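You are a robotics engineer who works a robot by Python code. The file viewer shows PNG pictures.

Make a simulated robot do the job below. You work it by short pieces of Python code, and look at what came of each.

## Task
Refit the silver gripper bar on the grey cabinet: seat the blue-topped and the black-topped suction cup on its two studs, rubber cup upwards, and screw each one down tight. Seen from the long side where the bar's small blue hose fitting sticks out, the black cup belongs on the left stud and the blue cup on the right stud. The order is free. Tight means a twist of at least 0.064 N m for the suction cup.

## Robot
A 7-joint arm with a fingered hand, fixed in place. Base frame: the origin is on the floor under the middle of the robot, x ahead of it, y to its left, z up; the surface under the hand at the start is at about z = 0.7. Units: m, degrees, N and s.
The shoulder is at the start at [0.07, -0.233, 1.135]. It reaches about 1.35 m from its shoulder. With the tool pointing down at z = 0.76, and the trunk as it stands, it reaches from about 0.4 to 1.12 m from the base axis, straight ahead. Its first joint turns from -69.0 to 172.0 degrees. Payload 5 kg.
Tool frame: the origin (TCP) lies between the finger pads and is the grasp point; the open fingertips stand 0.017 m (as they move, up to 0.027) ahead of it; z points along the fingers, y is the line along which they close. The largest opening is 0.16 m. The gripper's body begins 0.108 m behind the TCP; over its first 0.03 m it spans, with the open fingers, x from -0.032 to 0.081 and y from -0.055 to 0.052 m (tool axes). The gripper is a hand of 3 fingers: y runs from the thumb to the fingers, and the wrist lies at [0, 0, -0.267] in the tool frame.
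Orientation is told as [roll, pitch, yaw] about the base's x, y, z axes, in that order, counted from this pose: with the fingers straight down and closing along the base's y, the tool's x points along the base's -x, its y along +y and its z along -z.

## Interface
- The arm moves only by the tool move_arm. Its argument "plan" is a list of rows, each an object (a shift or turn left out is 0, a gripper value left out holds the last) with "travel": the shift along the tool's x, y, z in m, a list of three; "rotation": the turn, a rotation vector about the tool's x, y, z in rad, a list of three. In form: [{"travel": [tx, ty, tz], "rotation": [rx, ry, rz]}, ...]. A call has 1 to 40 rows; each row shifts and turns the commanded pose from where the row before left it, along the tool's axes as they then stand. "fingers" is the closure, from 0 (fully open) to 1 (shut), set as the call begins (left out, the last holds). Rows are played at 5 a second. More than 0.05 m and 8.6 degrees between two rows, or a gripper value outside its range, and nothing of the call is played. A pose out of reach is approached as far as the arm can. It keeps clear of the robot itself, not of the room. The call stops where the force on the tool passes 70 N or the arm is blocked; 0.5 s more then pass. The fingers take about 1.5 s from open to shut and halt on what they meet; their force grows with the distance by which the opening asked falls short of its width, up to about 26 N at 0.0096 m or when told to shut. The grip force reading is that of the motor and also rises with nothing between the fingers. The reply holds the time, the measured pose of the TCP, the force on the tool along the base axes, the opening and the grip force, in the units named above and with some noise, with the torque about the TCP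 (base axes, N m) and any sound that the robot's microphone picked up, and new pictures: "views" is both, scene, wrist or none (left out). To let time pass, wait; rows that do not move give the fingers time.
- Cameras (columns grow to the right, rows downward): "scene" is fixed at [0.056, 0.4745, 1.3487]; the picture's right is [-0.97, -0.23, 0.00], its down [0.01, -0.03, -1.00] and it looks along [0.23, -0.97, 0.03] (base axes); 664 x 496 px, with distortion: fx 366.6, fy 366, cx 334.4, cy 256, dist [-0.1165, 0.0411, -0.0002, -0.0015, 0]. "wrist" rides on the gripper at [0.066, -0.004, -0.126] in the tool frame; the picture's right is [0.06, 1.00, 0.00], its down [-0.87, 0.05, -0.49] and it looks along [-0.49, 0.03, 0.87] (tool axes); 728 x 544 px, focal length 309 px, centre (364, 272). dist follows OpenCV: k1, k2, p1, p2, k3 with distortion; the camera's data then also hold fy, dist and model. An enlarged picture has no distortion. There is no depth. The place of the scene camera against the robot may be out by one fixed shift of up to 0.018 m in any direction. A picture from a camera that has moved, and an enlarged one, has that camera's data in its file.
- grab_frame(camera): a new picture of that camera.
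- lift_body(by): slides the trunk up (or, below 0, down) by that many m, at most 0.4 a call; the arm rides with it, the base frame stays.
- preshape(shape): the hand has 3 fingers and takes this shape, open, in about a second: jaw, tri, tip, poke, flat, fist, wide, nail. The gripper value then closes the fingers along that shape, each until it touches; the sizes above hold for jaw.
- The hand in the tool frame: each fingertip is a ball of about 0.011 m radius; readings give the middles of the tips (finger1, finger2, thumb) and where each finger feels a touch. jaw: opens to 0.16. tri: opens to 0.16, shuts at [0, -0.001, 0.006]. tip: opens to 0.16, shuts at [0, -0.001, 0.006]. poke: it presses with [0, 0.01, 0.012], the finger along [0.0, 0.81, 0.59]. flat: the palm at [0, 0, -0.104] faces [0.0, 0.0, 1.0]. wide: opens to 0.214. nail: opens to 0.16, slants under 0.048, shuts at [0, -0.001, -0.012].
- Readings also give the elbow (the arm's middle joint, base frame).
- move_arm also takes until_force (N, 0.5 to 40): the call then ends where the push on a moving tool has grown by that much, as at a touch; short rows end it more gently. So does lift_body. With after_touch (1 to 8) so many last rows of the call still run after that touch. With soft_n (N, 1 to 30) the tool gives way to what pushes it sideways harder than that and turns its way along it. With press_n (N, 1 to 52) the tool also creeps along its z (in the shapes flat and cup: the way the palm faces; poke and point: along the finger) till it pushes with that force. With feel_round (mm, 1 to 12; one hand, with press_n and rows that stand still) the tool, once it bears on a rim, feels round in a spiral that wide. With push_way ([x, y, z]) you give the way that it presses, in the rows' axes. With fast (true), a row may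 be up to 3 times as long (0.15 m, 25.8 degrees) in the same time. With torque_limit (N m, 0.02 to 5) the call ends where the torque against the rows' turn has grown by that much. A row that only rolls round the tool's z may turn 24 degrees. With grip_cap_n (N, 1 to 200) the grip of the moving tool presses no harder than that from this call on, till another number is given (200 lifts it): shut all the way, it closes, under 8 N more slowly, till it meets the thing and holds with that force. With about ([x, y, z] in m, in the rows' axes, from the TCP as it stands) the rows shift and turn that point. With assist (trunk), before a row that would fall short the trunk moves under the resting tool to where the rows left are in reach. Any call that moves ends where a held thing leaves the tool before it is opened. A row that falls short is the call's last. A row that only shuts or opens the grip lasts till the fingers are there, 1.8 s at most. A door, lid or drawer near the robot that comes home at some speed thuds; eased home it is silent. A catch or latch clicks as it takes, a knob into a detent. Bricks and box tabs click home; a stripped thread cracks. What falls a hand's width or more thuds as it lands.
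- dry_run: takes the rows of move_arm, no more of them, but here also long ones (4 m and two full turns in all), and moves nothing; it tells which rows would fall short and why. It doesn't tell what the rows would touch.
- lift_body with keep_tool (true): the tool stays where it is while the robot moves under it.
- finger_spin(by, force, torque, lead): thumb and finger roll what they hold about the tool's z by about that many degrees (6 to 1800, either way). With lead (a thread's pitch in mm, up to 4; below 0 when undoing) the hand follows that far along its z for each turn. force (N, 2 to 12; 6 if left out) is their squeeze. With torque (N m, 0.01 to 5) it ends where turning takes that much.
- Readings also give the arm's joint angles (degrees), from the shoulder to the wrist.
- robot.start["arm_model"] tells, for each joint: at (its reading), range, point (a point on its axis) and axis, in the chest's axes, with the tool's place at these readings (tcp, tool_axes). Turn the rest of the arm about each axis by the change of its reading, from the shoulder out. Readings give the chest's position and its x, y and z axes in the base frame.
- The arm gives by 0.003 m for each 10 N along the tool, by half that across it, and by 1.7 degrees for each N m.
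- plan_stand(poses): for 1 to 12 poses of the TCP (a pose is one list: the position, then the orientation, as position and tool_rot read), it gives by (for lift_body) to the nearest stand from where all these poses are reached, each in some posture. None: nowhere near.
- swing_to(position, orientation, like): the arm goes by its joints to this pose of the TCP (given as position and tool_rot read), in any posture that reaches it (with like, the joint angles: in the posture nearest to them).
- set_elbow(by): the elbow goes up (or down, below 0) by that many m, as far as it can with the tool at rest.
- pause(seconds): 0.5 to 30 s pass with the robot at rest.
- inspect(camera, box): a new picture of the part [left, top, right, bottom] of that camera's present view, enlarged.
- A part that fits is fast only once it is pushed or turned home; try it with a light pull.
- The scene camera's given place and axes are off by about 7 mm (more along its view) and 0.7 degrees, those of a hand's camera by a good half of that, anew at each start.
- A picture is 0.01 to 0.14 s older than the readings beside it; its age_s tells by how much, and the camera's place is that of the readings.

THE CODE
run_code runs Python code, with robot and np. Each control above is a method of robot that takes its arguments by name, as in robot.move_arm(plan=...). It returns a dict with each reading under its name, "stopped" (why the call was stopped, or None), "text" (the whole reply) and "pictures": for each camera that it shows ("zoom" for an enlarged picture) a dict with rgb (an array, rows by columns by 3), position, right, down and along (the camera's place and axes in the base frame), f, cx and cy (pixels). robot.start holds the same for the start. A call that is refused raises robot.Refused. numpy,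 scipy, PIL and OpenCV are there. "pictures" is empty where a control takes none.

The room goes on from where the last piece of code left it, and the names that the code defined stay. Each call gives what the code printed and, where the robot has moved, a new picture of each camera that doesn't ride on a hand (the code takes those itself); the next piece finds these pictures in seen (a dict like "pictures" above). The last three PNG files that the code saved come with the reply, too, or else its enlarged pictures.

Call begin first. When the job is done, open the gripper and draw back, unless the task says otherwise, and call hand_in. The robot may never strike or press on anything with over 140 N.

Request:
begin()

```text
The code runs in /workdir/runs/start0.
time_s: 0.0
position: [0.4651, -0.653, 1.0466]
tool_rot: [0.0, 0.2, 0.0]
wrist_force: [0.2, 0.7, -0.2]
moment: [-0.01, -0.04, -0.02]
gripper_width: 0.1599
grasp_force: 0.0
shape: jaw
fingertips: [[0.0149, 0.0897, 0.007], [-0.015, 0.0898, 0.0073], [0.0002, -0.0916, 0.0057]]
joint angles: [13.6, 124.5, -9.1, 117.9, -78.9, 32.1, 24.2]
elbow: [0.0317, -0.7034, 1.4477]
trunk travel left (down, up): [-0.525, 0.415]
chest position: [0.0016, -0.0064, 1.1339]
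chest axes: [[1.0, -0.0004, -0.0017], [0.0004, 1.0, 0.0058], [0.0016, -0.0058, 1.0]]
at 0 s; pictures: scene
```

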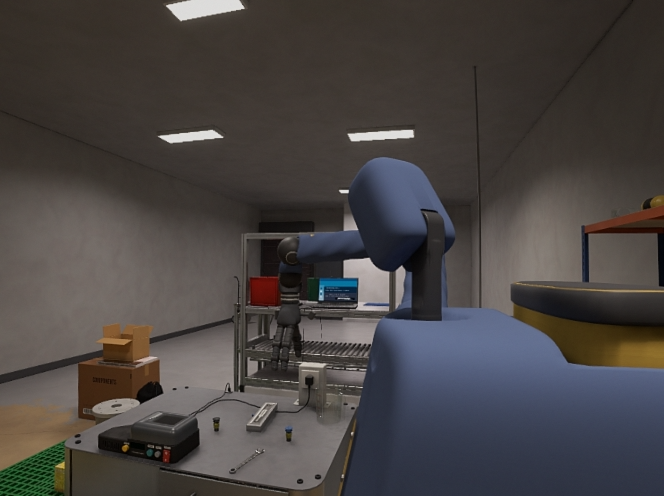

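```python
from PIL import Image
import numpy as np, json
print({k:(v if k!='pictures' else list(v)) for k,v in robot.start.items()})
r=robot.inspect(camera='scene',box=[180,360,360,495])
Image.fromarray(r['pictures']['zoom']['rgb']).save('z.png')
r=robot.grab_frame(camera='wrist')
print(r['text'])
p=r['pictures']['wrist']
print({k:v for k,v in p.items() if k!='rgb'})
Image.fromarray(p['rgb']).save('w.png')
```

```text
{'stopped': None, 'text': 'time_s: 0.0\nposition: [0.4651, -0.653, 1.0466]\ntool_rot: [0.0, 0.2, 0.0]\nwrist_force: [0.2, 0.7, -0.2]\nmoment: [-0.01, -0.04, -0.02]\ngripper_width: 0.1599\ngrasp_force: 0.0\nshape: jaw\nfingertips: [[0.0149, 0.0897, 0.007], [-0.015, 0.0898, 0.0073], [0.0002, -0.0916, 0.0057]]\njoint angles: [13.6, 124.5, -9.1, 117.9, -78.9, 32.1, 24.2]\nelbow: [0.0317, -0.7034, 1.4477]\ntrunk travel left (down, up): [-0.525, 0.415]\nchest position: [0.0016, -0.0064, 1.1339]\nchest axes: [[1.0, -0.0004, -0.0017], [0.0004, 1.0, 0.0058], [0.0016, -0.0058, 1.0]]', 'time_s': 0.0, 'position': [0.4651, -0.653, 1.0466], 'tool_rot': [0.0, 0.2, 0.0], 'wrist_force': [0.2, 0.7, -0.2], 'moment': [-0.01, -0.04, -0.02], 'gripper_width': 0.1599, 'grasp_force': 0.0, 'shape': 'jaw', 'fingertips': [[0.0149, 0.0897, 0.007], [-0.015, 0.0898, 0.0073], [0.0002, -0.0916, 0.0057]], 'joint angles': [13.6, 124.5, -9.1, 117.9, -78.9, 32.1, 24.2], 'elbow': [0.0317, -0.7034, 1.4477], 'trunk travel left (down, up)': [-0.525, 0.415], 'chest position': [0.0016, -0.0064, 1.1339], 'chest axes': [[1.0, -0.0004, -0.0017], [0.0004, 1.0, 0.0058], [0.0016, -0.0058, 1.0]], 'pictures': ['scene', 'wrist'], 'arm_model': {'at': [13.59, 124.46, -9.11, 117.94, -78.86, 32.08, 24.19], 'range': [[-66.0, 170.0], [-23.0, 147.0], [-147.0, 147.0], [2.0, 144.0], [-84.0, 84.0], [-115.0, 115.0], [-172.0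, 172.0]], 'point': [[0.0681, -0.1386, 0.0015], [0.0681, -0.2266, 0.002], [0.0456, -0.365, 0.0954], [0.0303, -0.6912, 0.3174], [0.441, -0.5902, 0.2678], [0.4616, -0.6368, 0.1885], [0.4618, -0.6374, 0.1335]], 'axis': [[0.0, -1.0, 0.0058], [-0.9716, -0.0014, -0.2366], [-0.1339, -0.8213, 0.5545], [-0.0388, 0.5635, 0.8252], [0.3457, -0.7673, 0.5402], [0.9124, 0.4093, -0.0025], [0.0022, -0.0109, -0.9999]], 'slides': [False, False, False, False, False, False, False], 'tcp': [0.4622, -0.6397, -0.0782], 'tool_axes': [[-1.0, 0.0005, -0.0022], [0.0005, 0.9999, -0.0109], [0.0022, -0.0109, -0.9999]]}}
taken
{'position': array([ 0.401 , -0.6556,  1.173 ]), 'right': array([-0.0615,  0.9981,  0.0013]), 'down': array([0.8693, 0.0529, 0.4913]), 'along': array([ 0.4903,  0.0313, -0.871 ]), 'f': 308.7, 'cx': 364.0, 'cy': 272.0, 'age_s': 0.025}
at 0 s; pictures: z.png, w.png
```

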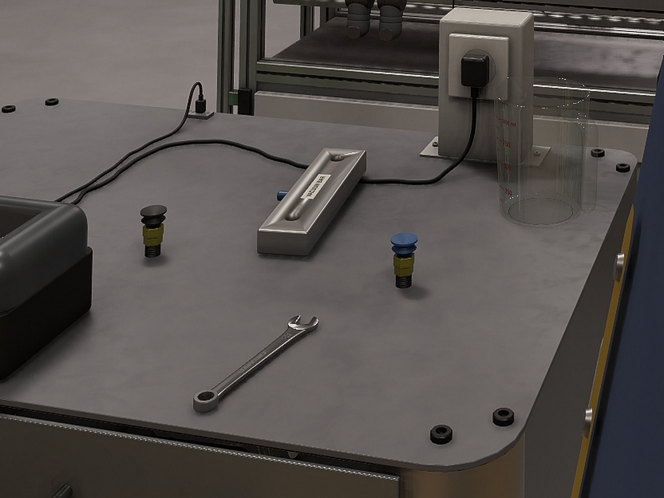

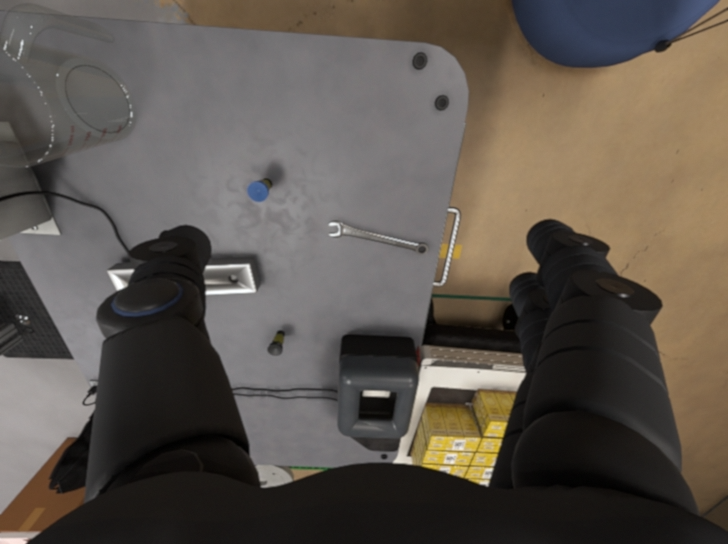

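```python
import cv2
from scipy.spatial.transform import Rotation as Ro
R0=np.array([[-1,0,0],[0,1,0],[0,0,-1.]])
def Rof(rot):
    return Ro.from_euler('xyz',rot,degrees=True).as_matrix()@R0
def ray(p,u,v):
    if 'dist' in p and p['dist'] is not None:
        K=np.array([[p['f'],0,p['cx']],[0,p.get('fy',p['f']),p['cy']],[0,0,1]])
        x,y=cv2.undistortPoints(np.array([[[u,v]]],float),K,np.array(p['dist'],float))[0,0]
    else:
        x=(u-p['cx'])/p['f'];y=(v-p['cy'])/p['f']
    d=np.array(p['along'])+x*np.array(p['right'])+y*np.array(p['down'])
    return np.array(p['position']),d/np.linalg.norm(d)
def onz(p,u,v,z):
    o,d=ray(p,u,v);return o+d*(z-o[2])/d[2]
def proj(p,X):
    d=np.array(X)-p['position']
    z=d@p['along']
    return np.array([p['cx']+p['f']*(d@p['right'])/z,p['cy']+p['f']*(d@p['down'])/z])
def tri(rs):
    A=np.zeros((3,3));b=np.zeros(3)
    for o,d in rs:
        M=np.eye(3)-np.outer(d,d);A+=M;b+=M@o
    X=np.linalg.solve(A,b)
    return X,[round(float(np.linalg.norm(np.cross(X-o,d))),4) for o,d in rs]
def zoom(cam,box,name):
    r=robot.inspect(camera=cam,box=box)
    p=r['pictures']['zoom']
    Image.fromarray(p['rgb']).save(name)
    return p
w0=p
for n,uv,z in [('blue',(259,190),0.745),('black',(275,348),0.745),('barR',(256,275),0.72),('barL',(108,278),.72),('stud',(233,279),.72)]:
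    print(n,onz(w0,*uv,z))
s1=zoom('scene',[235,392,295,437],'z1.png')
s2=zoom('scene',[205,405,305,450],'z2.png')
w1=zoom('wrist',[190,160,330,370],'z3.png')
print({k:v for k,v in s1.items() if k!='rgb'},s1['rgb'].shape)
```

```text
blue [ 0.520738   -0.79325152  0.745     ]
black [ 0.81281763 -0.79444216  0.745     ]
barR [ 0.67293374 -0.82148708  0.72      ]
barL [ 0.69416491 -1.07333351  0.72      ]
stud [ 0.683258   -0.86148721  0.72      ]
{'position': array([0.056 , 0.4745, 1.3487]), 'right': array([-0.9733, -0.2294,  0.    ]), 'down': array([ 0.0079, -0.0335, -0.9994]), 'along': array([ 0.2292, -0.9728,  0.0344]), 'f': 3705.2, 'cx': 1053.4, 'cy': -1400.3, 'age_s': 0.055} (498, 664, 3)
at 0 s; pictures: z1.png, z2.png, z3.png
```

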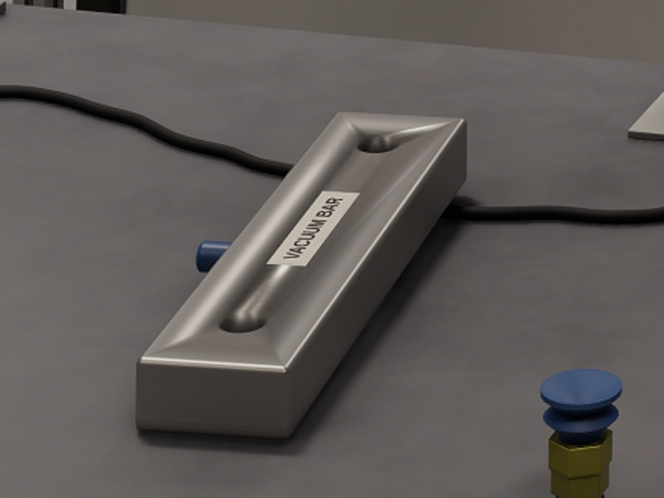

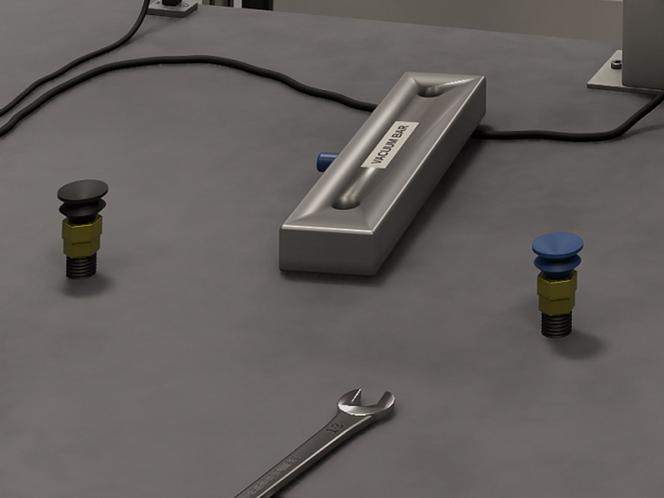

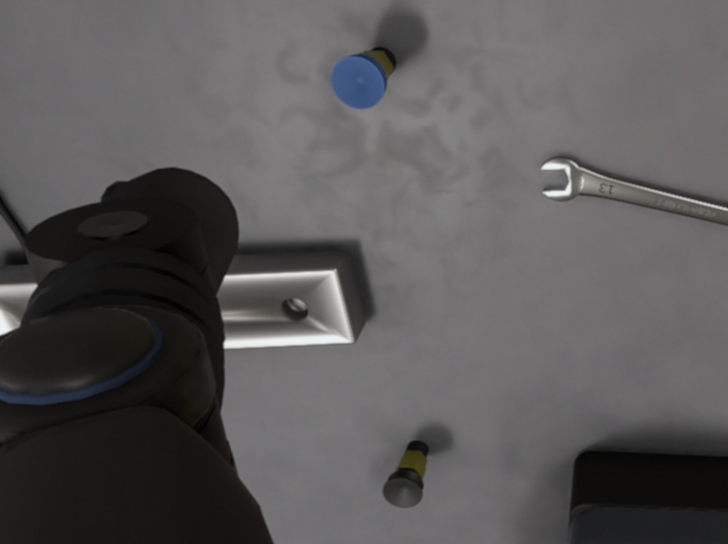

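```python
last=robot.start
def st(r):
    global last
    if 'position' in r: last=r
    return r
def brief(r):
    ks=['stopped','time_s','position','tool_rot','wrist_force','moment','gripper_width','grasp_force']
    print(' '.join(f"{k}={r.get(k)}" for k in ks))
def cur():
    return np.array(last['position'],float),Rof(last['tool_rot'])
def rows_to(P0,Ra,P1,Rb,step=0.03,ang=6.0):
    rv=Ro.from_matrix(Ra.T@Rb).as_rotvec()
    n=int(max(1,np.ceil(np.linalg.norm(P1-P0)/step),np.ceil(np.degrees(np.linalg.norm(rv))/ang)))
    rows=[];R=Ra.copy();dR=Ro.from_rotvec(rv/n).as_matrix()
    for i in range(n):
        rows.append({'travel':(R.T@((P1-P0)/n)).tolist(),'rotation':(rv/n).tolist()})
        R=R@dR
    return rows
Z={'travel':[0,0,0],'rotation':[0,0,0]}
def goto(pos,rot=None,step=0.03,ang=6.0,hold=0,**kw):
    P0,Ra=cur()
    Rb=Ra if rot is None else (Rof(rot) if np.ndim(rot)==1 else rot)
    rows=rows_to(P0,Ra,np.array(pos,float),Rb,step,ang)+[Z]*hold
    r=st(robot.move_arm(plan=rows,**kw));brief(r);return r
def grab(name=None):
    p=robot.grab_frame(camera='wrist')['pictures']['wrist']
    if name: Image.fromarray(p['rgb']).save(name)
    return p
P0,Ra=cur()
print(robot.dry_run(plan=rows_to(P0,Ra,np.array([0.66,-0.93,0.90]),Rof([0,0,0])))['text'])
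r=goto([0.66,-0.93,0.90],[0,0,0],hold=2)
print(r['text'])
wa=grab('w.png')
```

```text
every row is in reach
fingertips at the last pose, as now bent (base frame): [[0.645, -0.838, 0.895], [0.675, -0.838, 0.896], [0.66, -1.02, 0.898]]
stopped=None time_s=4.2 position=[0.6587, -0.9278, 0.9036] tool_rot=[0.1, -0.1, 0.0] wrist_force=[-0.1, -0.3, 1.0] moment=[0.01, 0.0, -0.01] gripper_width=0.16 grasp_force=0.1
time_s: 4.2
position: [0.6587, -0.9278, 0.9036]
tool_rot: [0.1, -0.1, 0.0]
wrist_force: [-0.1, -0.3, 1.0]
mean force: [-0.02, -0.15, -0.15]
moment: [0.01, 0.0, -0.01]
gripper_width: 0.16
grasp_force: 0.1
shape: jaw
fingertips: [[0.015, 0.0904, 0.006], [-0.0153, 0.0904, 0.0059], [0.0002, -0.0916, 0.0057]]
joint angles: [-34.1, 126.5, -4.6, 68.7, -57.3, 42.6, 2.2]
elbow: [0.2879, -0.6869, 1.3876]
joints allow a turn about the tool's z of: [180.0, -220.0]
trunk travel left (down, up): [-0.525, 0.415]
chest position: [0.0043, -0.0083, 1.1338]
chest axes: [[1.0, 0.0, -0.0033], [0.0, 1.0, 0.0065], [0.0033, -0.0065, 1.0]]
at 4 s; pictures: scene, w.png
```

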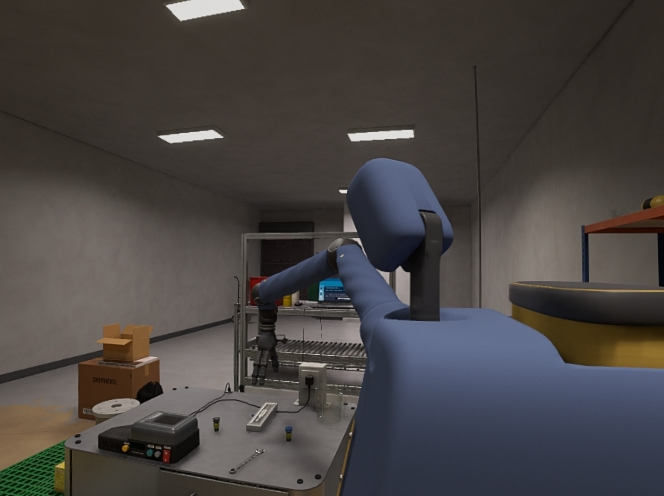

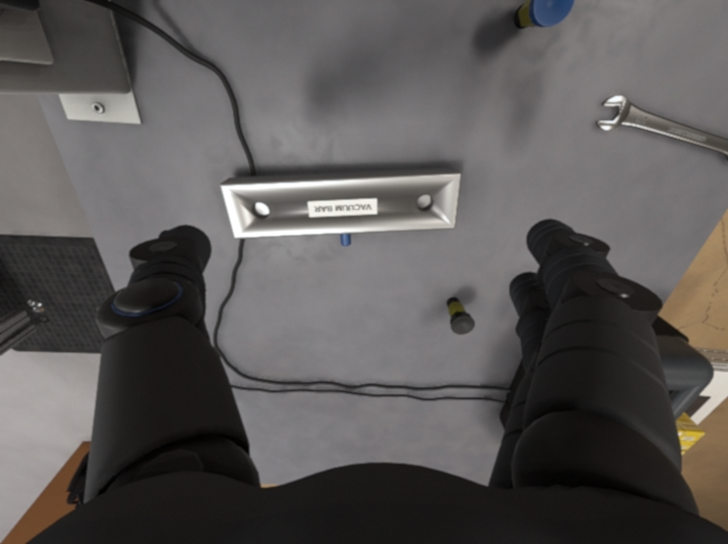

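```python
za=zoom('wrist',[210,120,470,314],'z1.png')
zb=zoom('wrist',[400,270,510,352],'z2.png')
print(tri([ray(w1,294,307),ray(wa,424,202)]))
print(tri([ray(w1,403,492),ray(wa,462,325)]))
print(tri([ray(w1,359,81),ray(wa,552,5)]))
```

```text
(array([ 0.68505558, -0.86378272,  0.7148748 ]), [0.0004, 0.0004])
(array([ 0.82779302, -0.79805941,  0.73463964]), [0.0001, 0.0001])
(array([ 0.52580186, -0.79761343,  0.73525199]), [0.0005, 0.0005])
at 4 s; pictures: z1.png, z2.png
```

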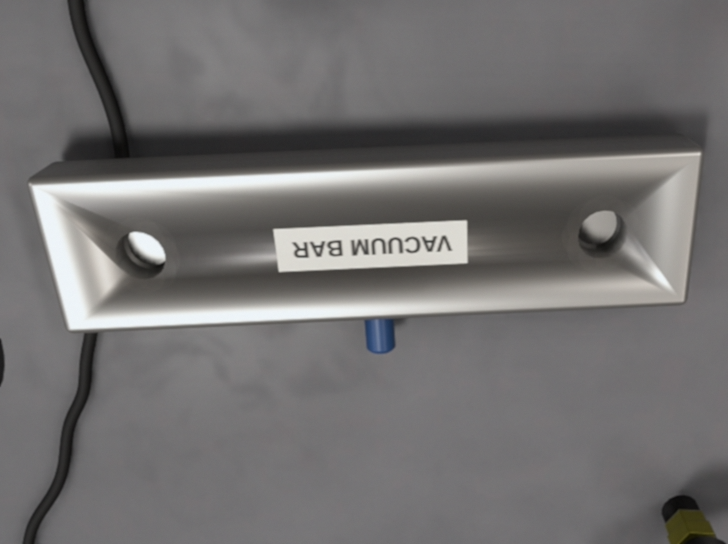

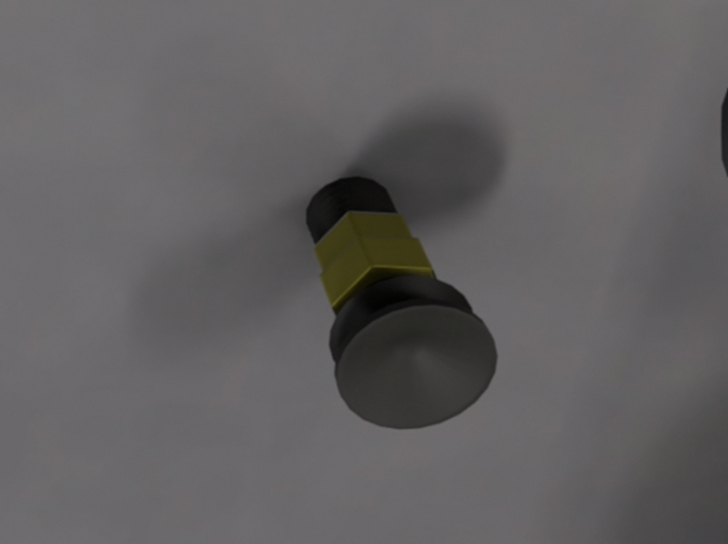

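```python
H1=np.array([0.685,-0.8638,0.715]); H2=onz(wa,261,209,0.715); print(H2)
BK=np.array([0.8278,-0.798,0.7346]); BL=np.array([0.5258,-0.7976,0.735])
views=[]
def zoom_at(p,X,half=30):
    u,v=proj(p,X)
    hw=half*728/544
    if u-hw<0 or u+hw>728 or v-half<0 or v+half>544: return None
    return robot.inspect(camera='wrist',box=[int(u-hw),int(v-half),int(u+hw),int(v+half)])['pictures']['zoom']
def collect(feats):
    r=st(robot.pause(seconds=0.5))
    p=grab()
    d={'P':np.array(r['position']),'rot':np.array(r['tool_rot']),'p':p,'z':{}}
    for n,X in feats.items():
        z=zoom_at(p,X,45)
        if z is not None: d['z'][n]=z
    views.append(d);return d
def sheet(ims,name,cols=3,w=485):
    h=int(w*544/728);rows=(len(ims)+cols-1)//cols
    S=Image.new('RGB',(cols*w,rows*h))
    for i,im in enumerate(ims):
        S.paste(Image.fromarray(im).resize((w,h),Image.LANCZOS),((i%cols)*w,(i//cols)*h))
    S.save(name)
F={'H1':H1,'H2':H2,'BK':BK,'BL':BL}
collect(F)
for pos,yaw in [([0.70,-0.90,0.83],0),([0.70,-0.88,0.84],50),([0.69,-0.88,0.84],95)]:
    goto(pos,[0,0,yaw],hold=1);collect(F)
sheet([v['p']['rgb'] for v in views],'w.png',2,728)
print([list(v['z']) for v in views])
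```

```text
[ 0.70247354 -1.03403415  0.715     ]
stopped=None time_s=6.3 position=[0.7019, -0.9, 0.8283] tool_rot=[0.1, 0.0, 0.0] wrist_force=[-0.8, 0.1, 0.0] moment=[0.0, 0.01, 0.0] gripper_width=0.16 grasp_force=0.1
stopped=None time_s=9.1 position=[0.6995, -0.8789, 0.839] tool_rot=[0.0, 0.4, 50.3] wrist_force=[-0.6, 0.0, 0.1] moment=[-0.02, 0.03, -0.01] gripper_width=0.16 grasp_force=0.0
stopped=None time_s=11.9 position=[0.6907, -0.8819, 0.8424] tool_rot=[-0.2, -0.1, 95.1] wrist_force=[-1.3, -0.1, -0.1] moment=[-0.01, 0.05, -0.02] gripper_width=0.16 grasp_force=0.1
[['H1', 'H2', 'BK'], ['H1', 'H2', 'BK'], ['H1', 'BK', 'BL'], ['H1', 'BK', 'BL']]
at 12 s; pictures: scene, w.png
```

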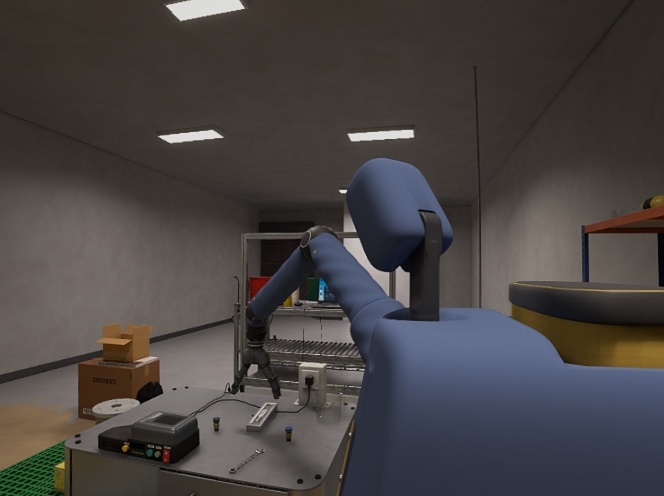

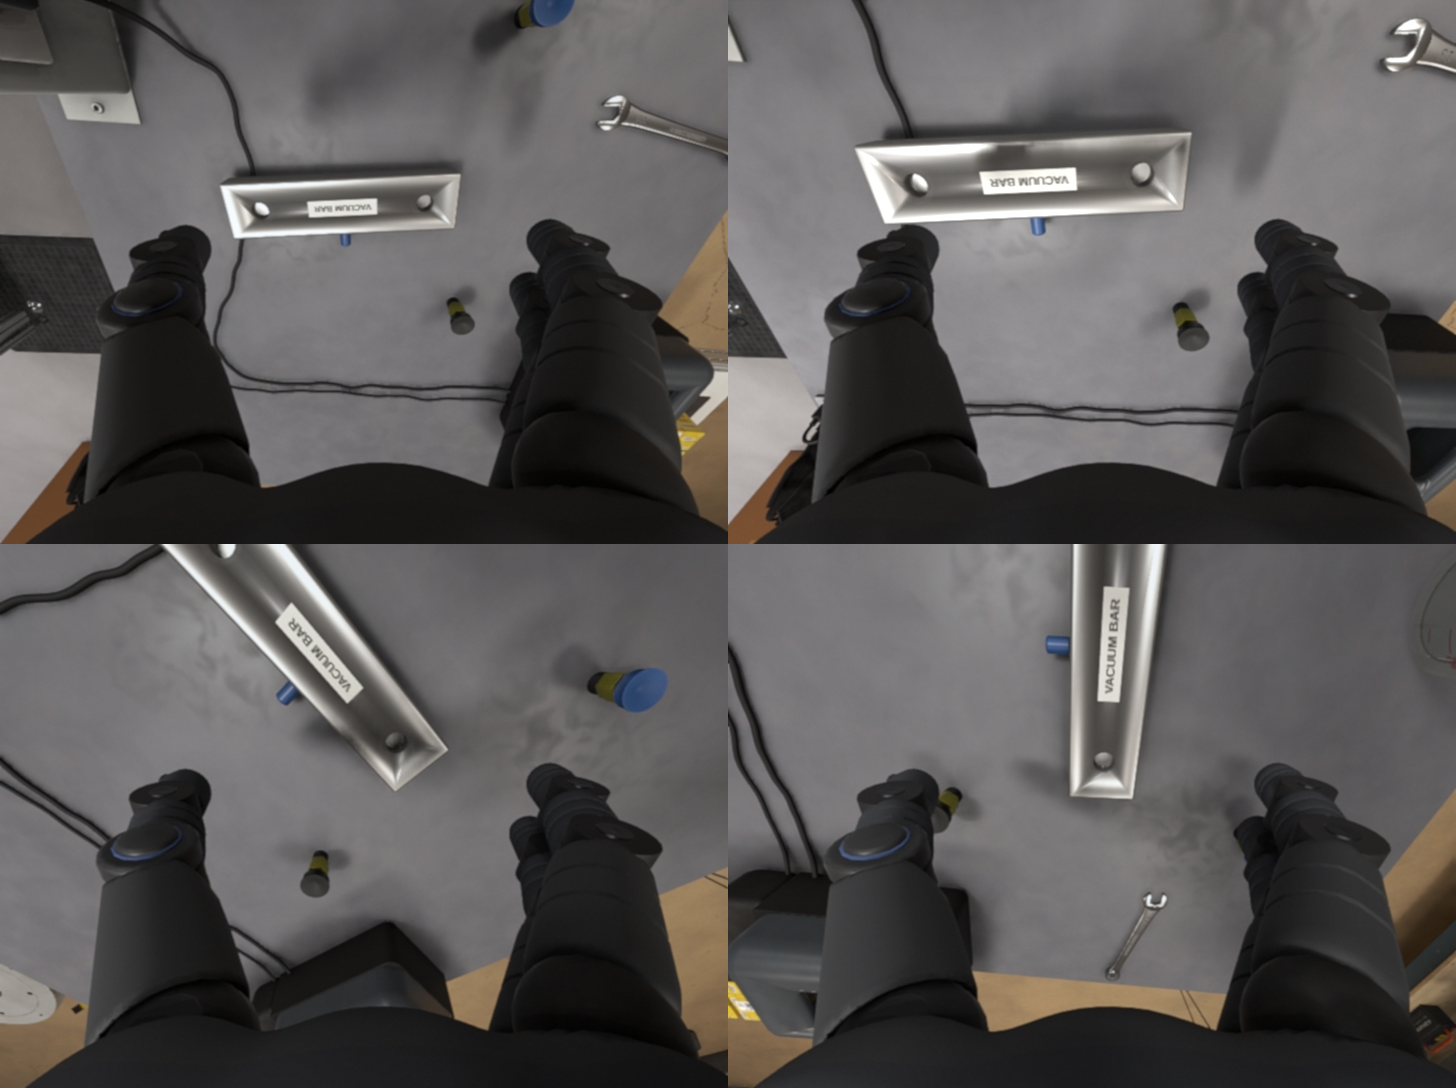

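```python
for pos,yaw in [([0.71,-1.0,0.85],95),([0.70,-0.95,0.85],20),([0.70,-0.93,0.85],-50),([0.69,-0.93,0.85],-95)]:
    goto(pos,[0,0,yaw],hold=1);collect(F)
print(last['joint angles'])
sheet([v['p']['rgb'] for v in views[4:]],'w.png',2,728)
print([list(v['z']) for v in views])
```

```text
stopped=None time_s=13.9 position=[0.7094, -1.0006, 0.8499] tool_rot=[-0.2, -0.1, 95.0] wrist_force=[0.3, -0.6, -0.1] moment=[-0.02, -0.03, -0.01] gripper_width=0.16 grasp_force=0.1
stopped=None time_s=17.3 position=[0.7001, -0.9483, 0.8491] tool_rot=[-0.2, 0.1, 19.6] wrist_force=[0.9, 0.2, -0.6] moment=[0.01, -0.01, 0.05] gripper_width=0.16 grasp_force=0.2
stopped=None time_s=21.0 position=[0.6998, -0.9305, 0.8493] tool_rot=[-0.1, 0.3, -50.0] wrist_force=[0.7, 0.5, -0.2] moment=[-0.01, 0.04, 0.02] gripper_width=0.16 grasp_force=0.0
stopped=None time_s=23.7 position=[0.6906, -0.9307, 0.8512] tool_rot=[0.1, -0.3, -95.4] wrist_force=[-0.1, -0.7, -0.7] moment=[0.04, 0.04, -0.01] gripper_width=0.16 grasp_force=0.0
[-47.1, 120.0, 17.7, 60.6, -69.6, 32.7, 89.0]
[['H1', 'H2', 'BK'], ['H1', 'H2', 'BK'], ['H1', 'BK', 'BL'], ['H1', 'BK', 'BL'], ['H1', 'H2', 'BK', 'BL'], ['H1', 'H2', 'BK'], ['H1', 'H2', 'BK'], ['H1', 'H2']]
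at 24 s; pictures: scene, w.png
```

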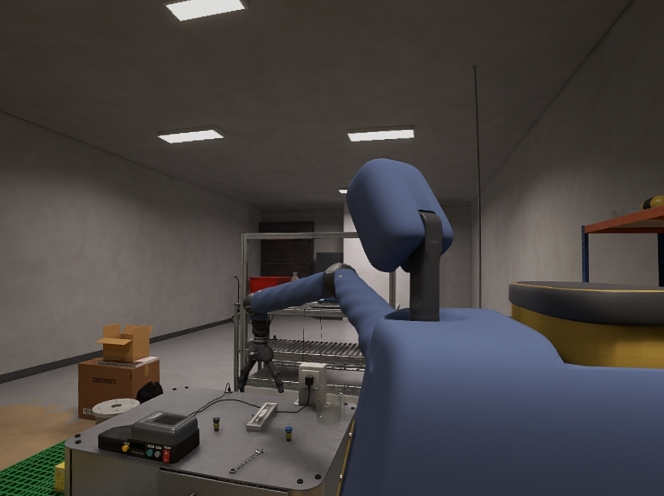

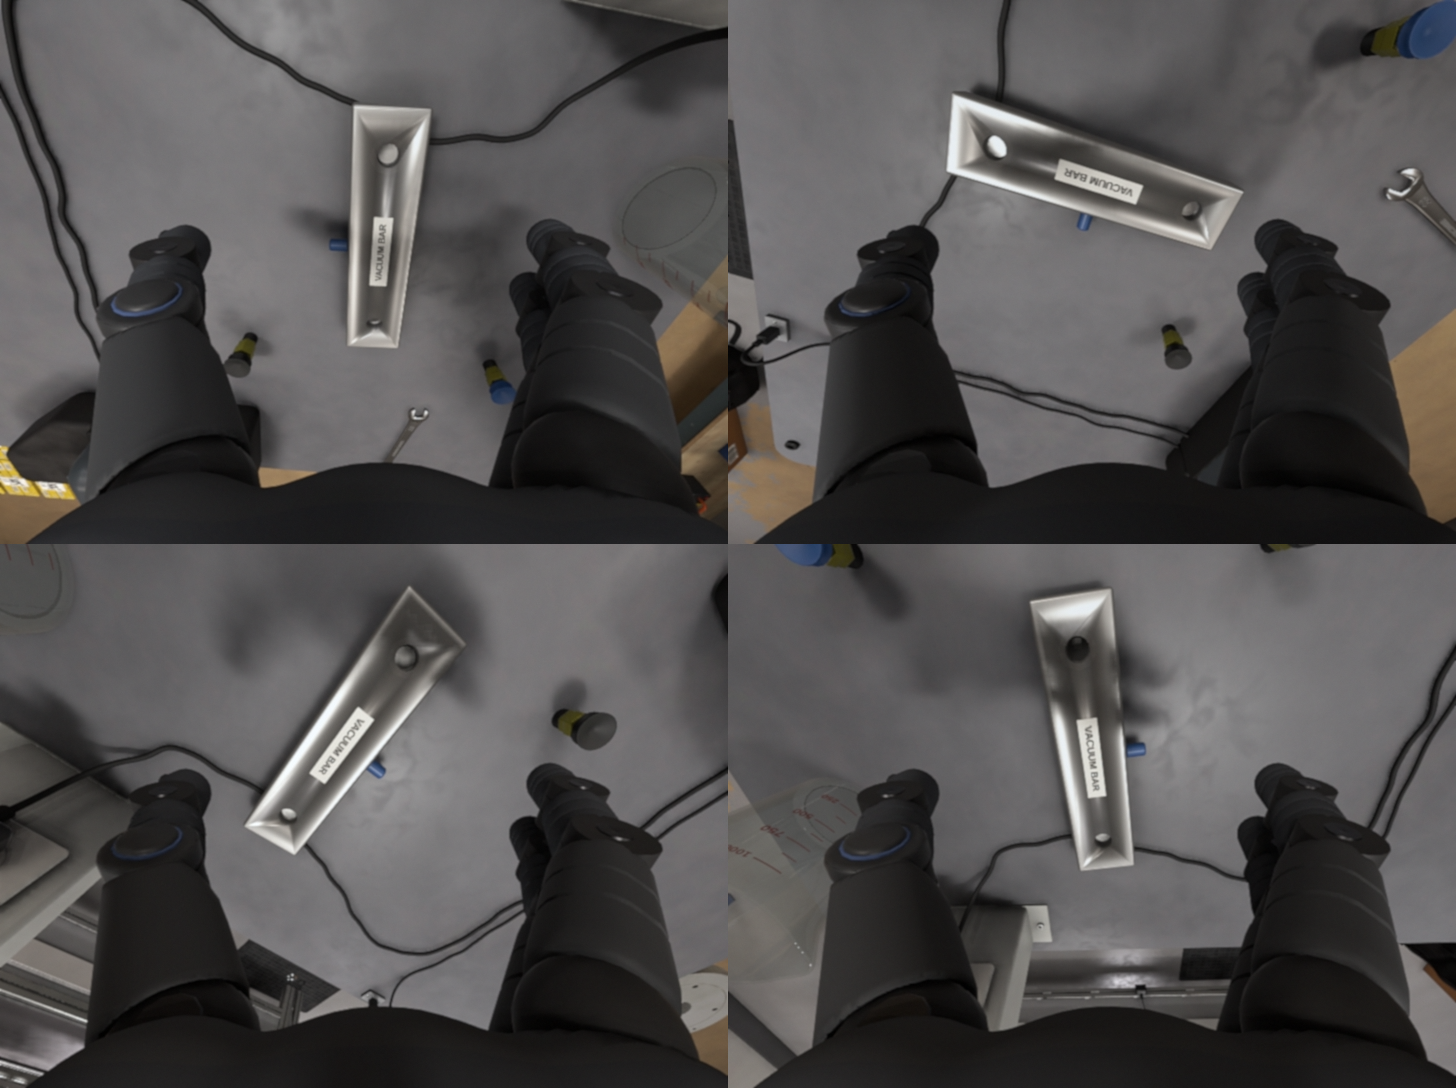

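```python
from PIL import ImageDraw
def projN(p,X):
    d=X-p['position'];z=d@p['along']
    return p['cx']+p['f']*(d@p['right'])/z,p['cy']+p['f']*(d@p['down'])/z
def rect(p,C,half=0.018,N=360):
    g=(np.arange(N)-N/2)*(2*half/N)
    yy,xx=np.meshgrid(g,g)   # cols=y, rows=x
    X=np.stack([C[0]+xx,C[1]+yy,np.full_like(xx,C[2])],-1)
    u,v=projN(p,X)
    return cv2.remap(p['rgb'],u.astype(np.float32),v.astype(np.float32),cv2.INTER_CUBIC)
def rsheet(items,name,cols=4,N=360):
    rows=(len(items)+cols-1)//cols
    S=Image.new('RGB',(cols*N,rows*N));D=ImageDraw.Draw(S)
    for i,(lab,im) in enumerate(items):
        x0,y0=(i%cols)*N,(i//cols)*N
        S.paste(Image.fromarray(im),(x0,y0))
        D.text((x0+4,y0+4),str(lab),fill=(255,0,0))
        D.line([x0+N/2-6,y0+N/2,x0+N/2+6,y0+N/2],fill=(255,0,0));D.line([x0+N/2,y0+N/2-6,x0+N/2,y0+N/2+6],fill=(255,0,0))
    S.save(name)
rsheet([(i,rect(v['z']['H1'],H1)) for i,v in enumerate(views) if 'H1' in v['z']],'z1.png')
rsheet([(i,rect(v['z']['H2'],H2)) for i,v in enumerate(views) if 'H2' in v['z']],'z2.png')
M=(H1+H2)/2
rsheet([(i,rect(v['p'],M,0.045)) for i,v in enumerate(views)],'z3.png')
```

```text
at 24 s; pictures: z1.png, z2.png, z3.png
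```

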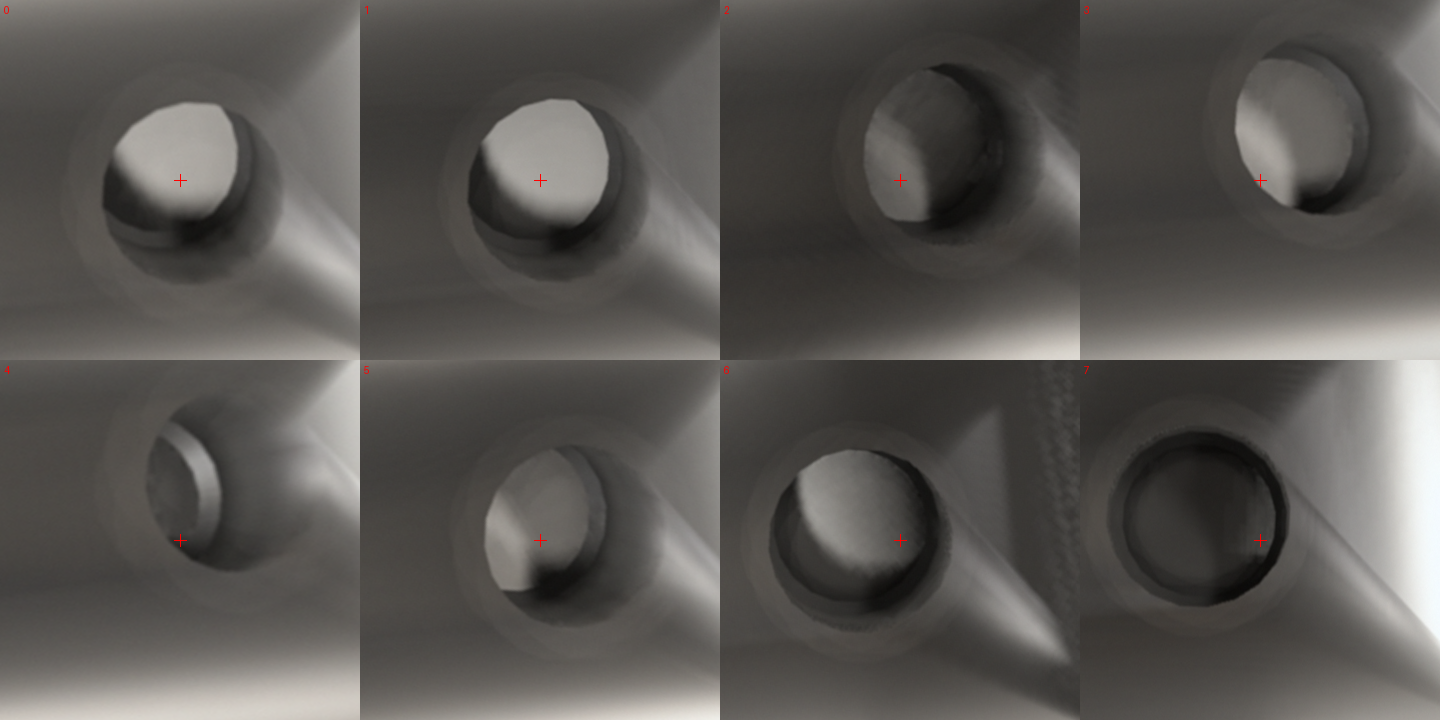

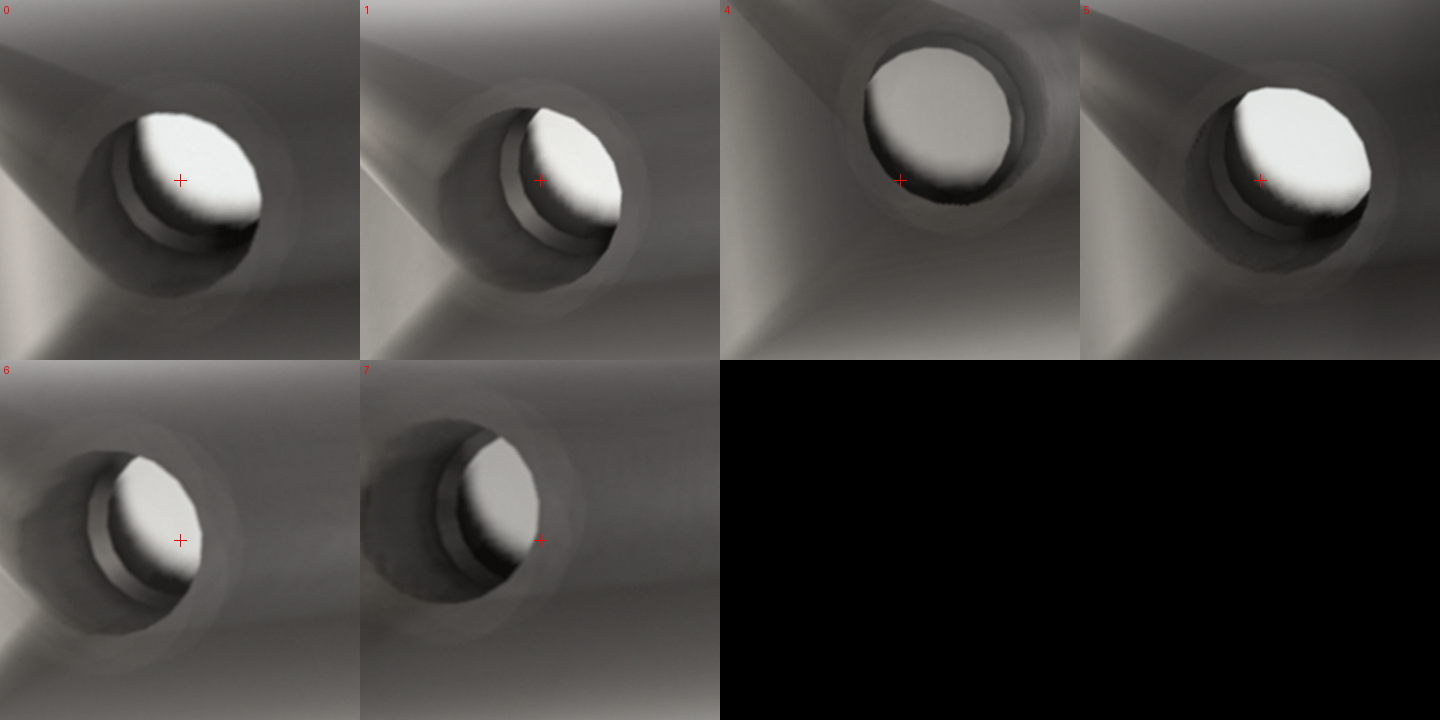

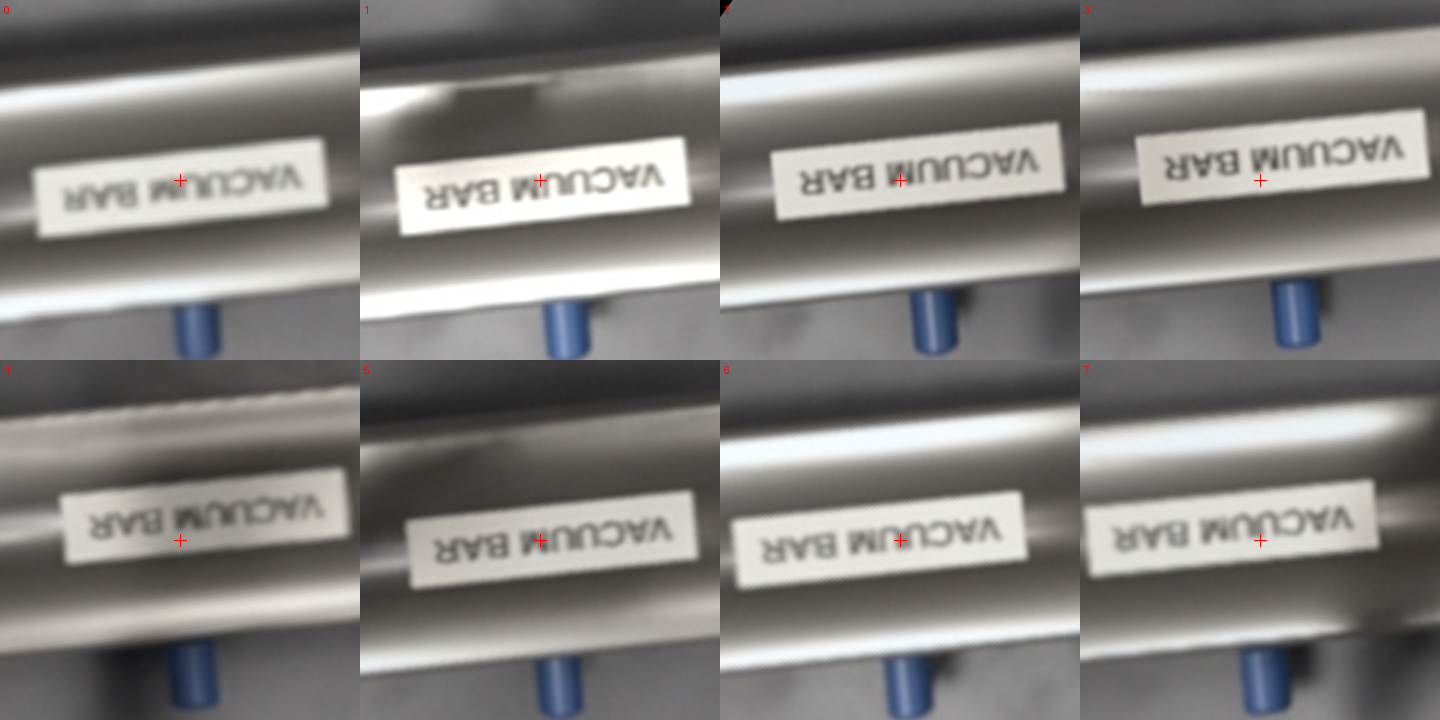

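```python
from scipy.optimize import least_squares
def unrect(C,c,r,half=0.018,N=360):
    return np.array([C[0]+(r-N/2)*2*half/N,C[1]+(c-N/2)*2*half/N,C[2]])
obs=[]
for i,(c,r) in {0:(193,193),1:(198,190),2:(234,154),3:(245,123),4:(237,121),5:(215,176),6:(140,180),7:(119,156)}.items():
    obs.append((i,'H1',proj(views[i]['p'],unrect(H1,c,r))))
for i,(c,r) in {0:(170,204),1:(170,199),4:(236,113),5:(198,180),6:(110,182),7:(88,150)}.items():
    obs.append((i,'H2',proj(views[i]['p'],unrect(H2,c,r))))
# label corners
for i,v in enumerate(views):
    im=rect(v['p'],M,0.054,432);g=cv2.cvtColor(im,cv2.COLOR_RGB2GRAY)
    hi=np.percentile(g[190:230,150:280],80)
    m=(g>0.5*(hi+95)).astype(np.uint8)
    m=cv2.morphologyEx(m,cv2.MORPH_CLOSE,np.ones((3,3)))
    cs,_=cv2.findContours(m,cv2.RETR_EXTERNAL,cv2.CHAIN_APPROX_NONE)
    c=min([c for c in cs if cv2.contourArea(c)>5000],key=lambda c:np.linalg.norm(c[:,0].mean(0)-216))
    rr=cv2.minAreaRect(c);print(i,np.round(rr[0],1),np.round(rr[1],1),round(rr[2],1))
    obs.append((i,'L',proj(v['p'],unrect(M,*rr[0],0.054,432))))
sheet([v['z']['BK']['rgb'] for v in views if 'BK' in v['z']],'z1.png',3,485)
print([i for i,v in enumerate(views) if 'BK' in v['z']])
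def corr(p,x):
    # x: shift (right,down,along), rotvec in camera axes
    A=np.stack([p['right'],p['down'],p['along']],1)
    U,_,Vt=np.linalg.svd(A);A=U@Vt
    B=A@Ro.from_rotvec(x[3:6]).as_matrix()
    q=dict(p);q['position']=np.array(p['position'])+A@x[:3];q['right'],q['down'],q['along']=B.T
    return q
def BA(obs,init,verbose=True):
    names=list(init)
    def res(x):
        out=[]
        for i,n,uv in obs:
            X=x[6+3*names.index(n):9+3*names.index(n)]
            out+=list((proj(corr(views[i]['p'],x),X)-uv)/0.5)
        out+=list(x[:3]/0.004)+list(x[3:6]/0.007)
        return np.array(out)
    s=least_squares(res,np.concatenate([np.zeros(6)]+[init[n] for n in names]),x_scale=0.001)
    C=np.linalg.inv(s.jac.T@s.jac);sd=np.sqrt(np.diag(C))
    print('cam',s.x[:6].round(4),sd[:6].round(4))
    pts={}
    for k,n in enumerate(names):
        pts[n]=s.x[6+3*k:9+3*k];print(n,pts[n].round(4),sd[6+3*k:9+3*k].round(4))
    if verbose:
        for k,(i,n,uv) in enumerate(obs): print(i,n,(s.fun[2*k:2*k+2]*0.5).round(2),end='; ')
    return s.x[:6],pts
cx,pts=BA(obs,{'H1':H1,'H2':H2,'L':M})
```

```text
0 [196.8 225.2] [ 69.3 331.7] 83.8
1 [204.1 223.2] [ 69.  329.7] 83.9
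2 [215.8 208.6] [ 68.  324.3] 84.2
3 [221.2 194.3] [ 68.7 324.1] 84.4
4 [191.6 195.9] [ 71.1 386.6] 84.4
5 [204.5 217.4] [ 68.  334.5] 84.1
6 [197.7 214.6] [ 68.3 304.3] 84.2
7 [187.2 203.5] [ 68.7 294.3] 84.5
[0, 1, 2, 3, 4, 5, 6]
cam [-0.0032 -0.0029 -0.0039  0.0068  0.0066  0.0047] [0.001  0.002  0.0034 0.0032 0.0032 0.003 ]
H1 [ 0.6806 -0.8634  0.7149] [0.0002 0.0003 0.0041]
H2 [ 0.6974 -1.0351  0.7186] [0.0003 0.0003 0.004 ]
L [ 0.6905 -0.9545  0.7057] [0.0002 0.0002 0.004 ]
0 H1 [-0.2   0.15]; 1 H1 [-0.09  0.16]; 2 H1 [-0.61  0.59]; 3 H1 [ 0.87 -0.73]; 4 H1 [0.5  0.08]; 5 H1 [-1.06  0.51]; 6 H1 [ 0.89 -0.25]; 7 H1 [-1.35 -0.45]; 0 H2 [0.11 0.17]; 1 H2 [ 0.   -0.09]; 4 H2 [ 0.85 -0.56]; 5 H2 [-0.09  0.98]; 6 H2 [0.64 0.03]; 7 H2 [-0.93 -0.01]; 0 L [ 0.91 -2.04]; 1 L [ 1.24 -1.88]; 2 L [0.62 1.09]; 3 L [-0.89 -1.53]; 4 L [-1.42  1.71]; 5 L [-0.08 -0.73]; 6 L [-0.93  2.09]; 7 L [1.04 0.94];
at 24 s; pictures: z1.png
```

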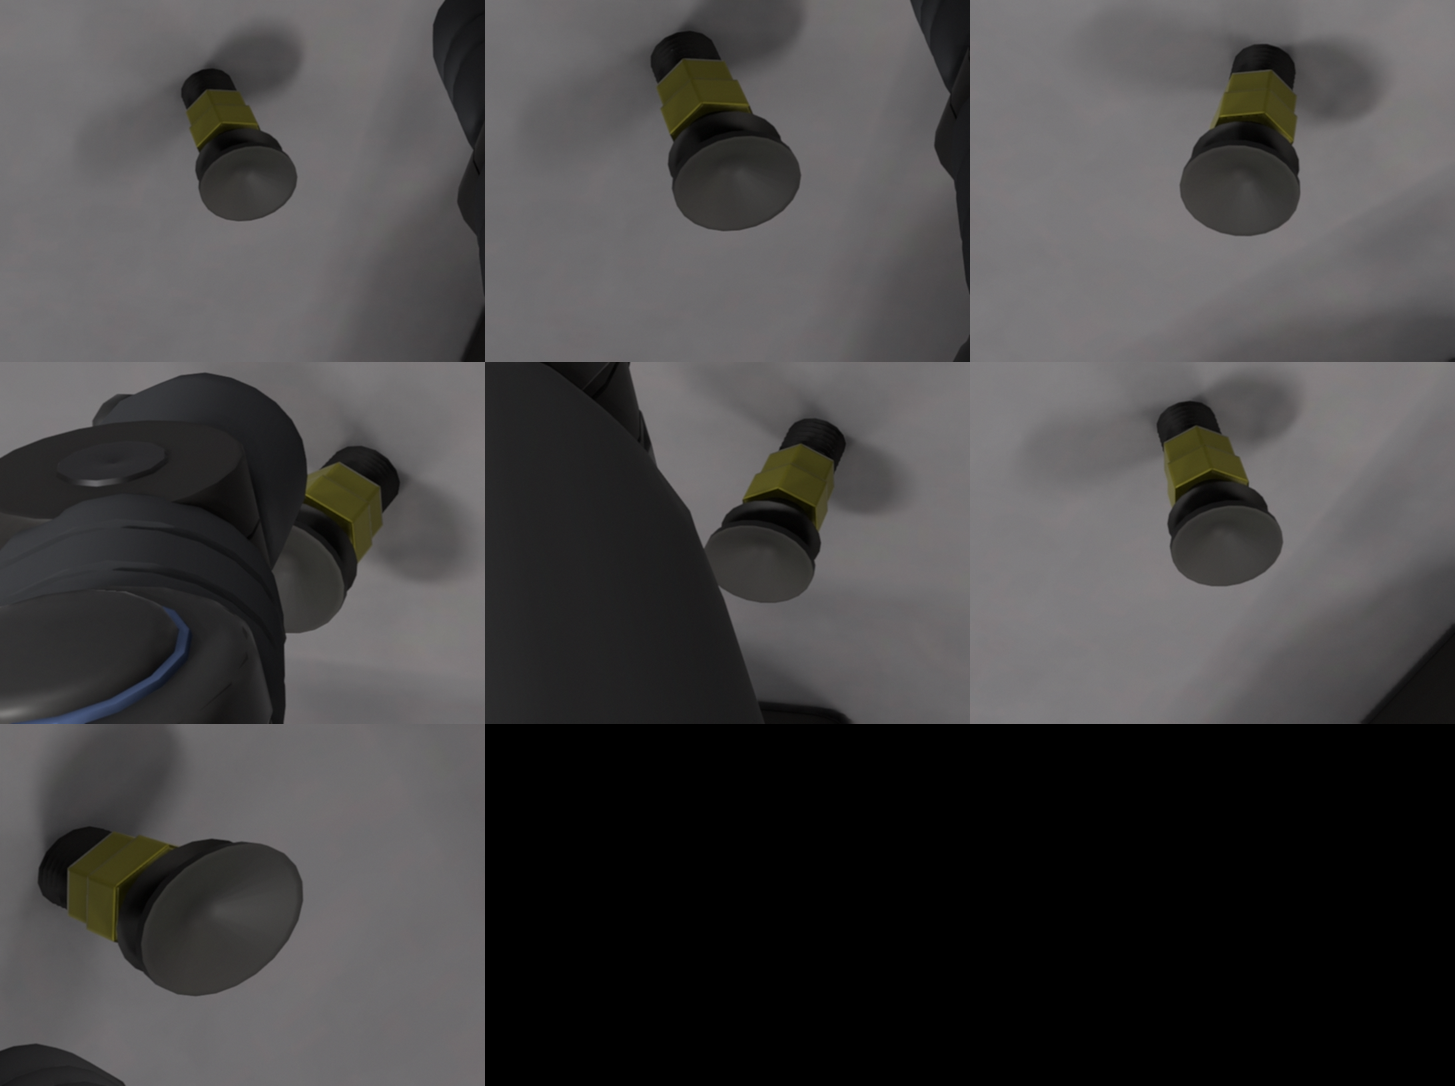

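```python
obs=[o for o in obs if o[1]!='L']
ims=[cv2.cvtColor(rect(v['p'],M,0.054,432),cv2.COLOR_RGB2GRAY).astype(np.float32) for v in views]
c0=(198+36,171+36)
T=ims[2][c0[1]-28:c0[1]+29,c0[0]-130:c0[0]+131]
for i,g in enumerate(ims):
    m=cv2.matchTemplate(g,T,cv2.TM_CCOEFF_NORMED);_,s,_,l=cv2.minMaxLoc(m)
    c=(l[0]+130,l[1]+28);print(i,round(s,2),c[0]-36,c[1]-36)
    obs.append((i,'L',proj(views[i]['p'],unrect(M,*c,0.054,432))))
cx,pts=BA(obs,{'H1':H1,'H2':H2,'L':M})
rsheet([(i,rect(v['z']['BK'],BK,0.025)) for i,v in enumerate(views) if 'BK' in v['z']]+[(i,rect(v['z']['BL'],BL,0.025)) for i,v in enumerate(views) if 'BL' in v['z']]+[(5,rect(views[5]['p'],BL,0.025))],'z1.png')
```

```text
0 0.95 181 188
1 0.95 183 186
2 1.0 198 171
3 0.94 203 157
4 0.74 205 156
5 0.93 192 180
6 0.98 160 179
7 0.97 152 168
cam [-0.0019 -0.0022 -0.005   0.0059  0.0033  0.0002] [0.0009 0.002  0.0034 0.0032 0.0031 0.003 ]
H1 [ 0.6805 -0.8636  0.717 ] [0.0002 0.0003 0.0041]
H2 [ 0.6977 -1.0349  0.7208] [0.0003 0.0003 0.004 ]
L [ 0.6893 -0.9494  0.7188] [0.0002 0.0002 0.004 ]
0 H1 [-0.07  0.19]; 1 H1 [-0.34  0.08]; 2 H1 [-0.72  0.39]; 3 H1 [ 0.83 -0.86]; 4 H1 [0.22 0.21]; 5 H1 [-0.95  0.69]; 6 H1 [ 0.83 -0.4 ]; 7 H1 [-1.48 -0.57]; 0 H2 [0.26 0.05]; 1 H2 [-0.2  -0.31]; 4 H2 [ 0.39 -0.39]; 5 H2 [-0.24  1.  ]; 6 H2 [ 0.58 -0.11]; 7 H2 [-0.95  0.05]; 0 L [0.36 0.06]; 1 L [ 0.06 -0.09]; 2 L [-0.12  0.7 ]; 3 L [ 1.15 -0.8 ]; 4 L [ 0.55 -0.38]; 5 L [-0.5   0.72]; 6 L [1.12 0.01]; 7 L [-0.73 -0.11];
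at 24 s; pictures: z1.png
```

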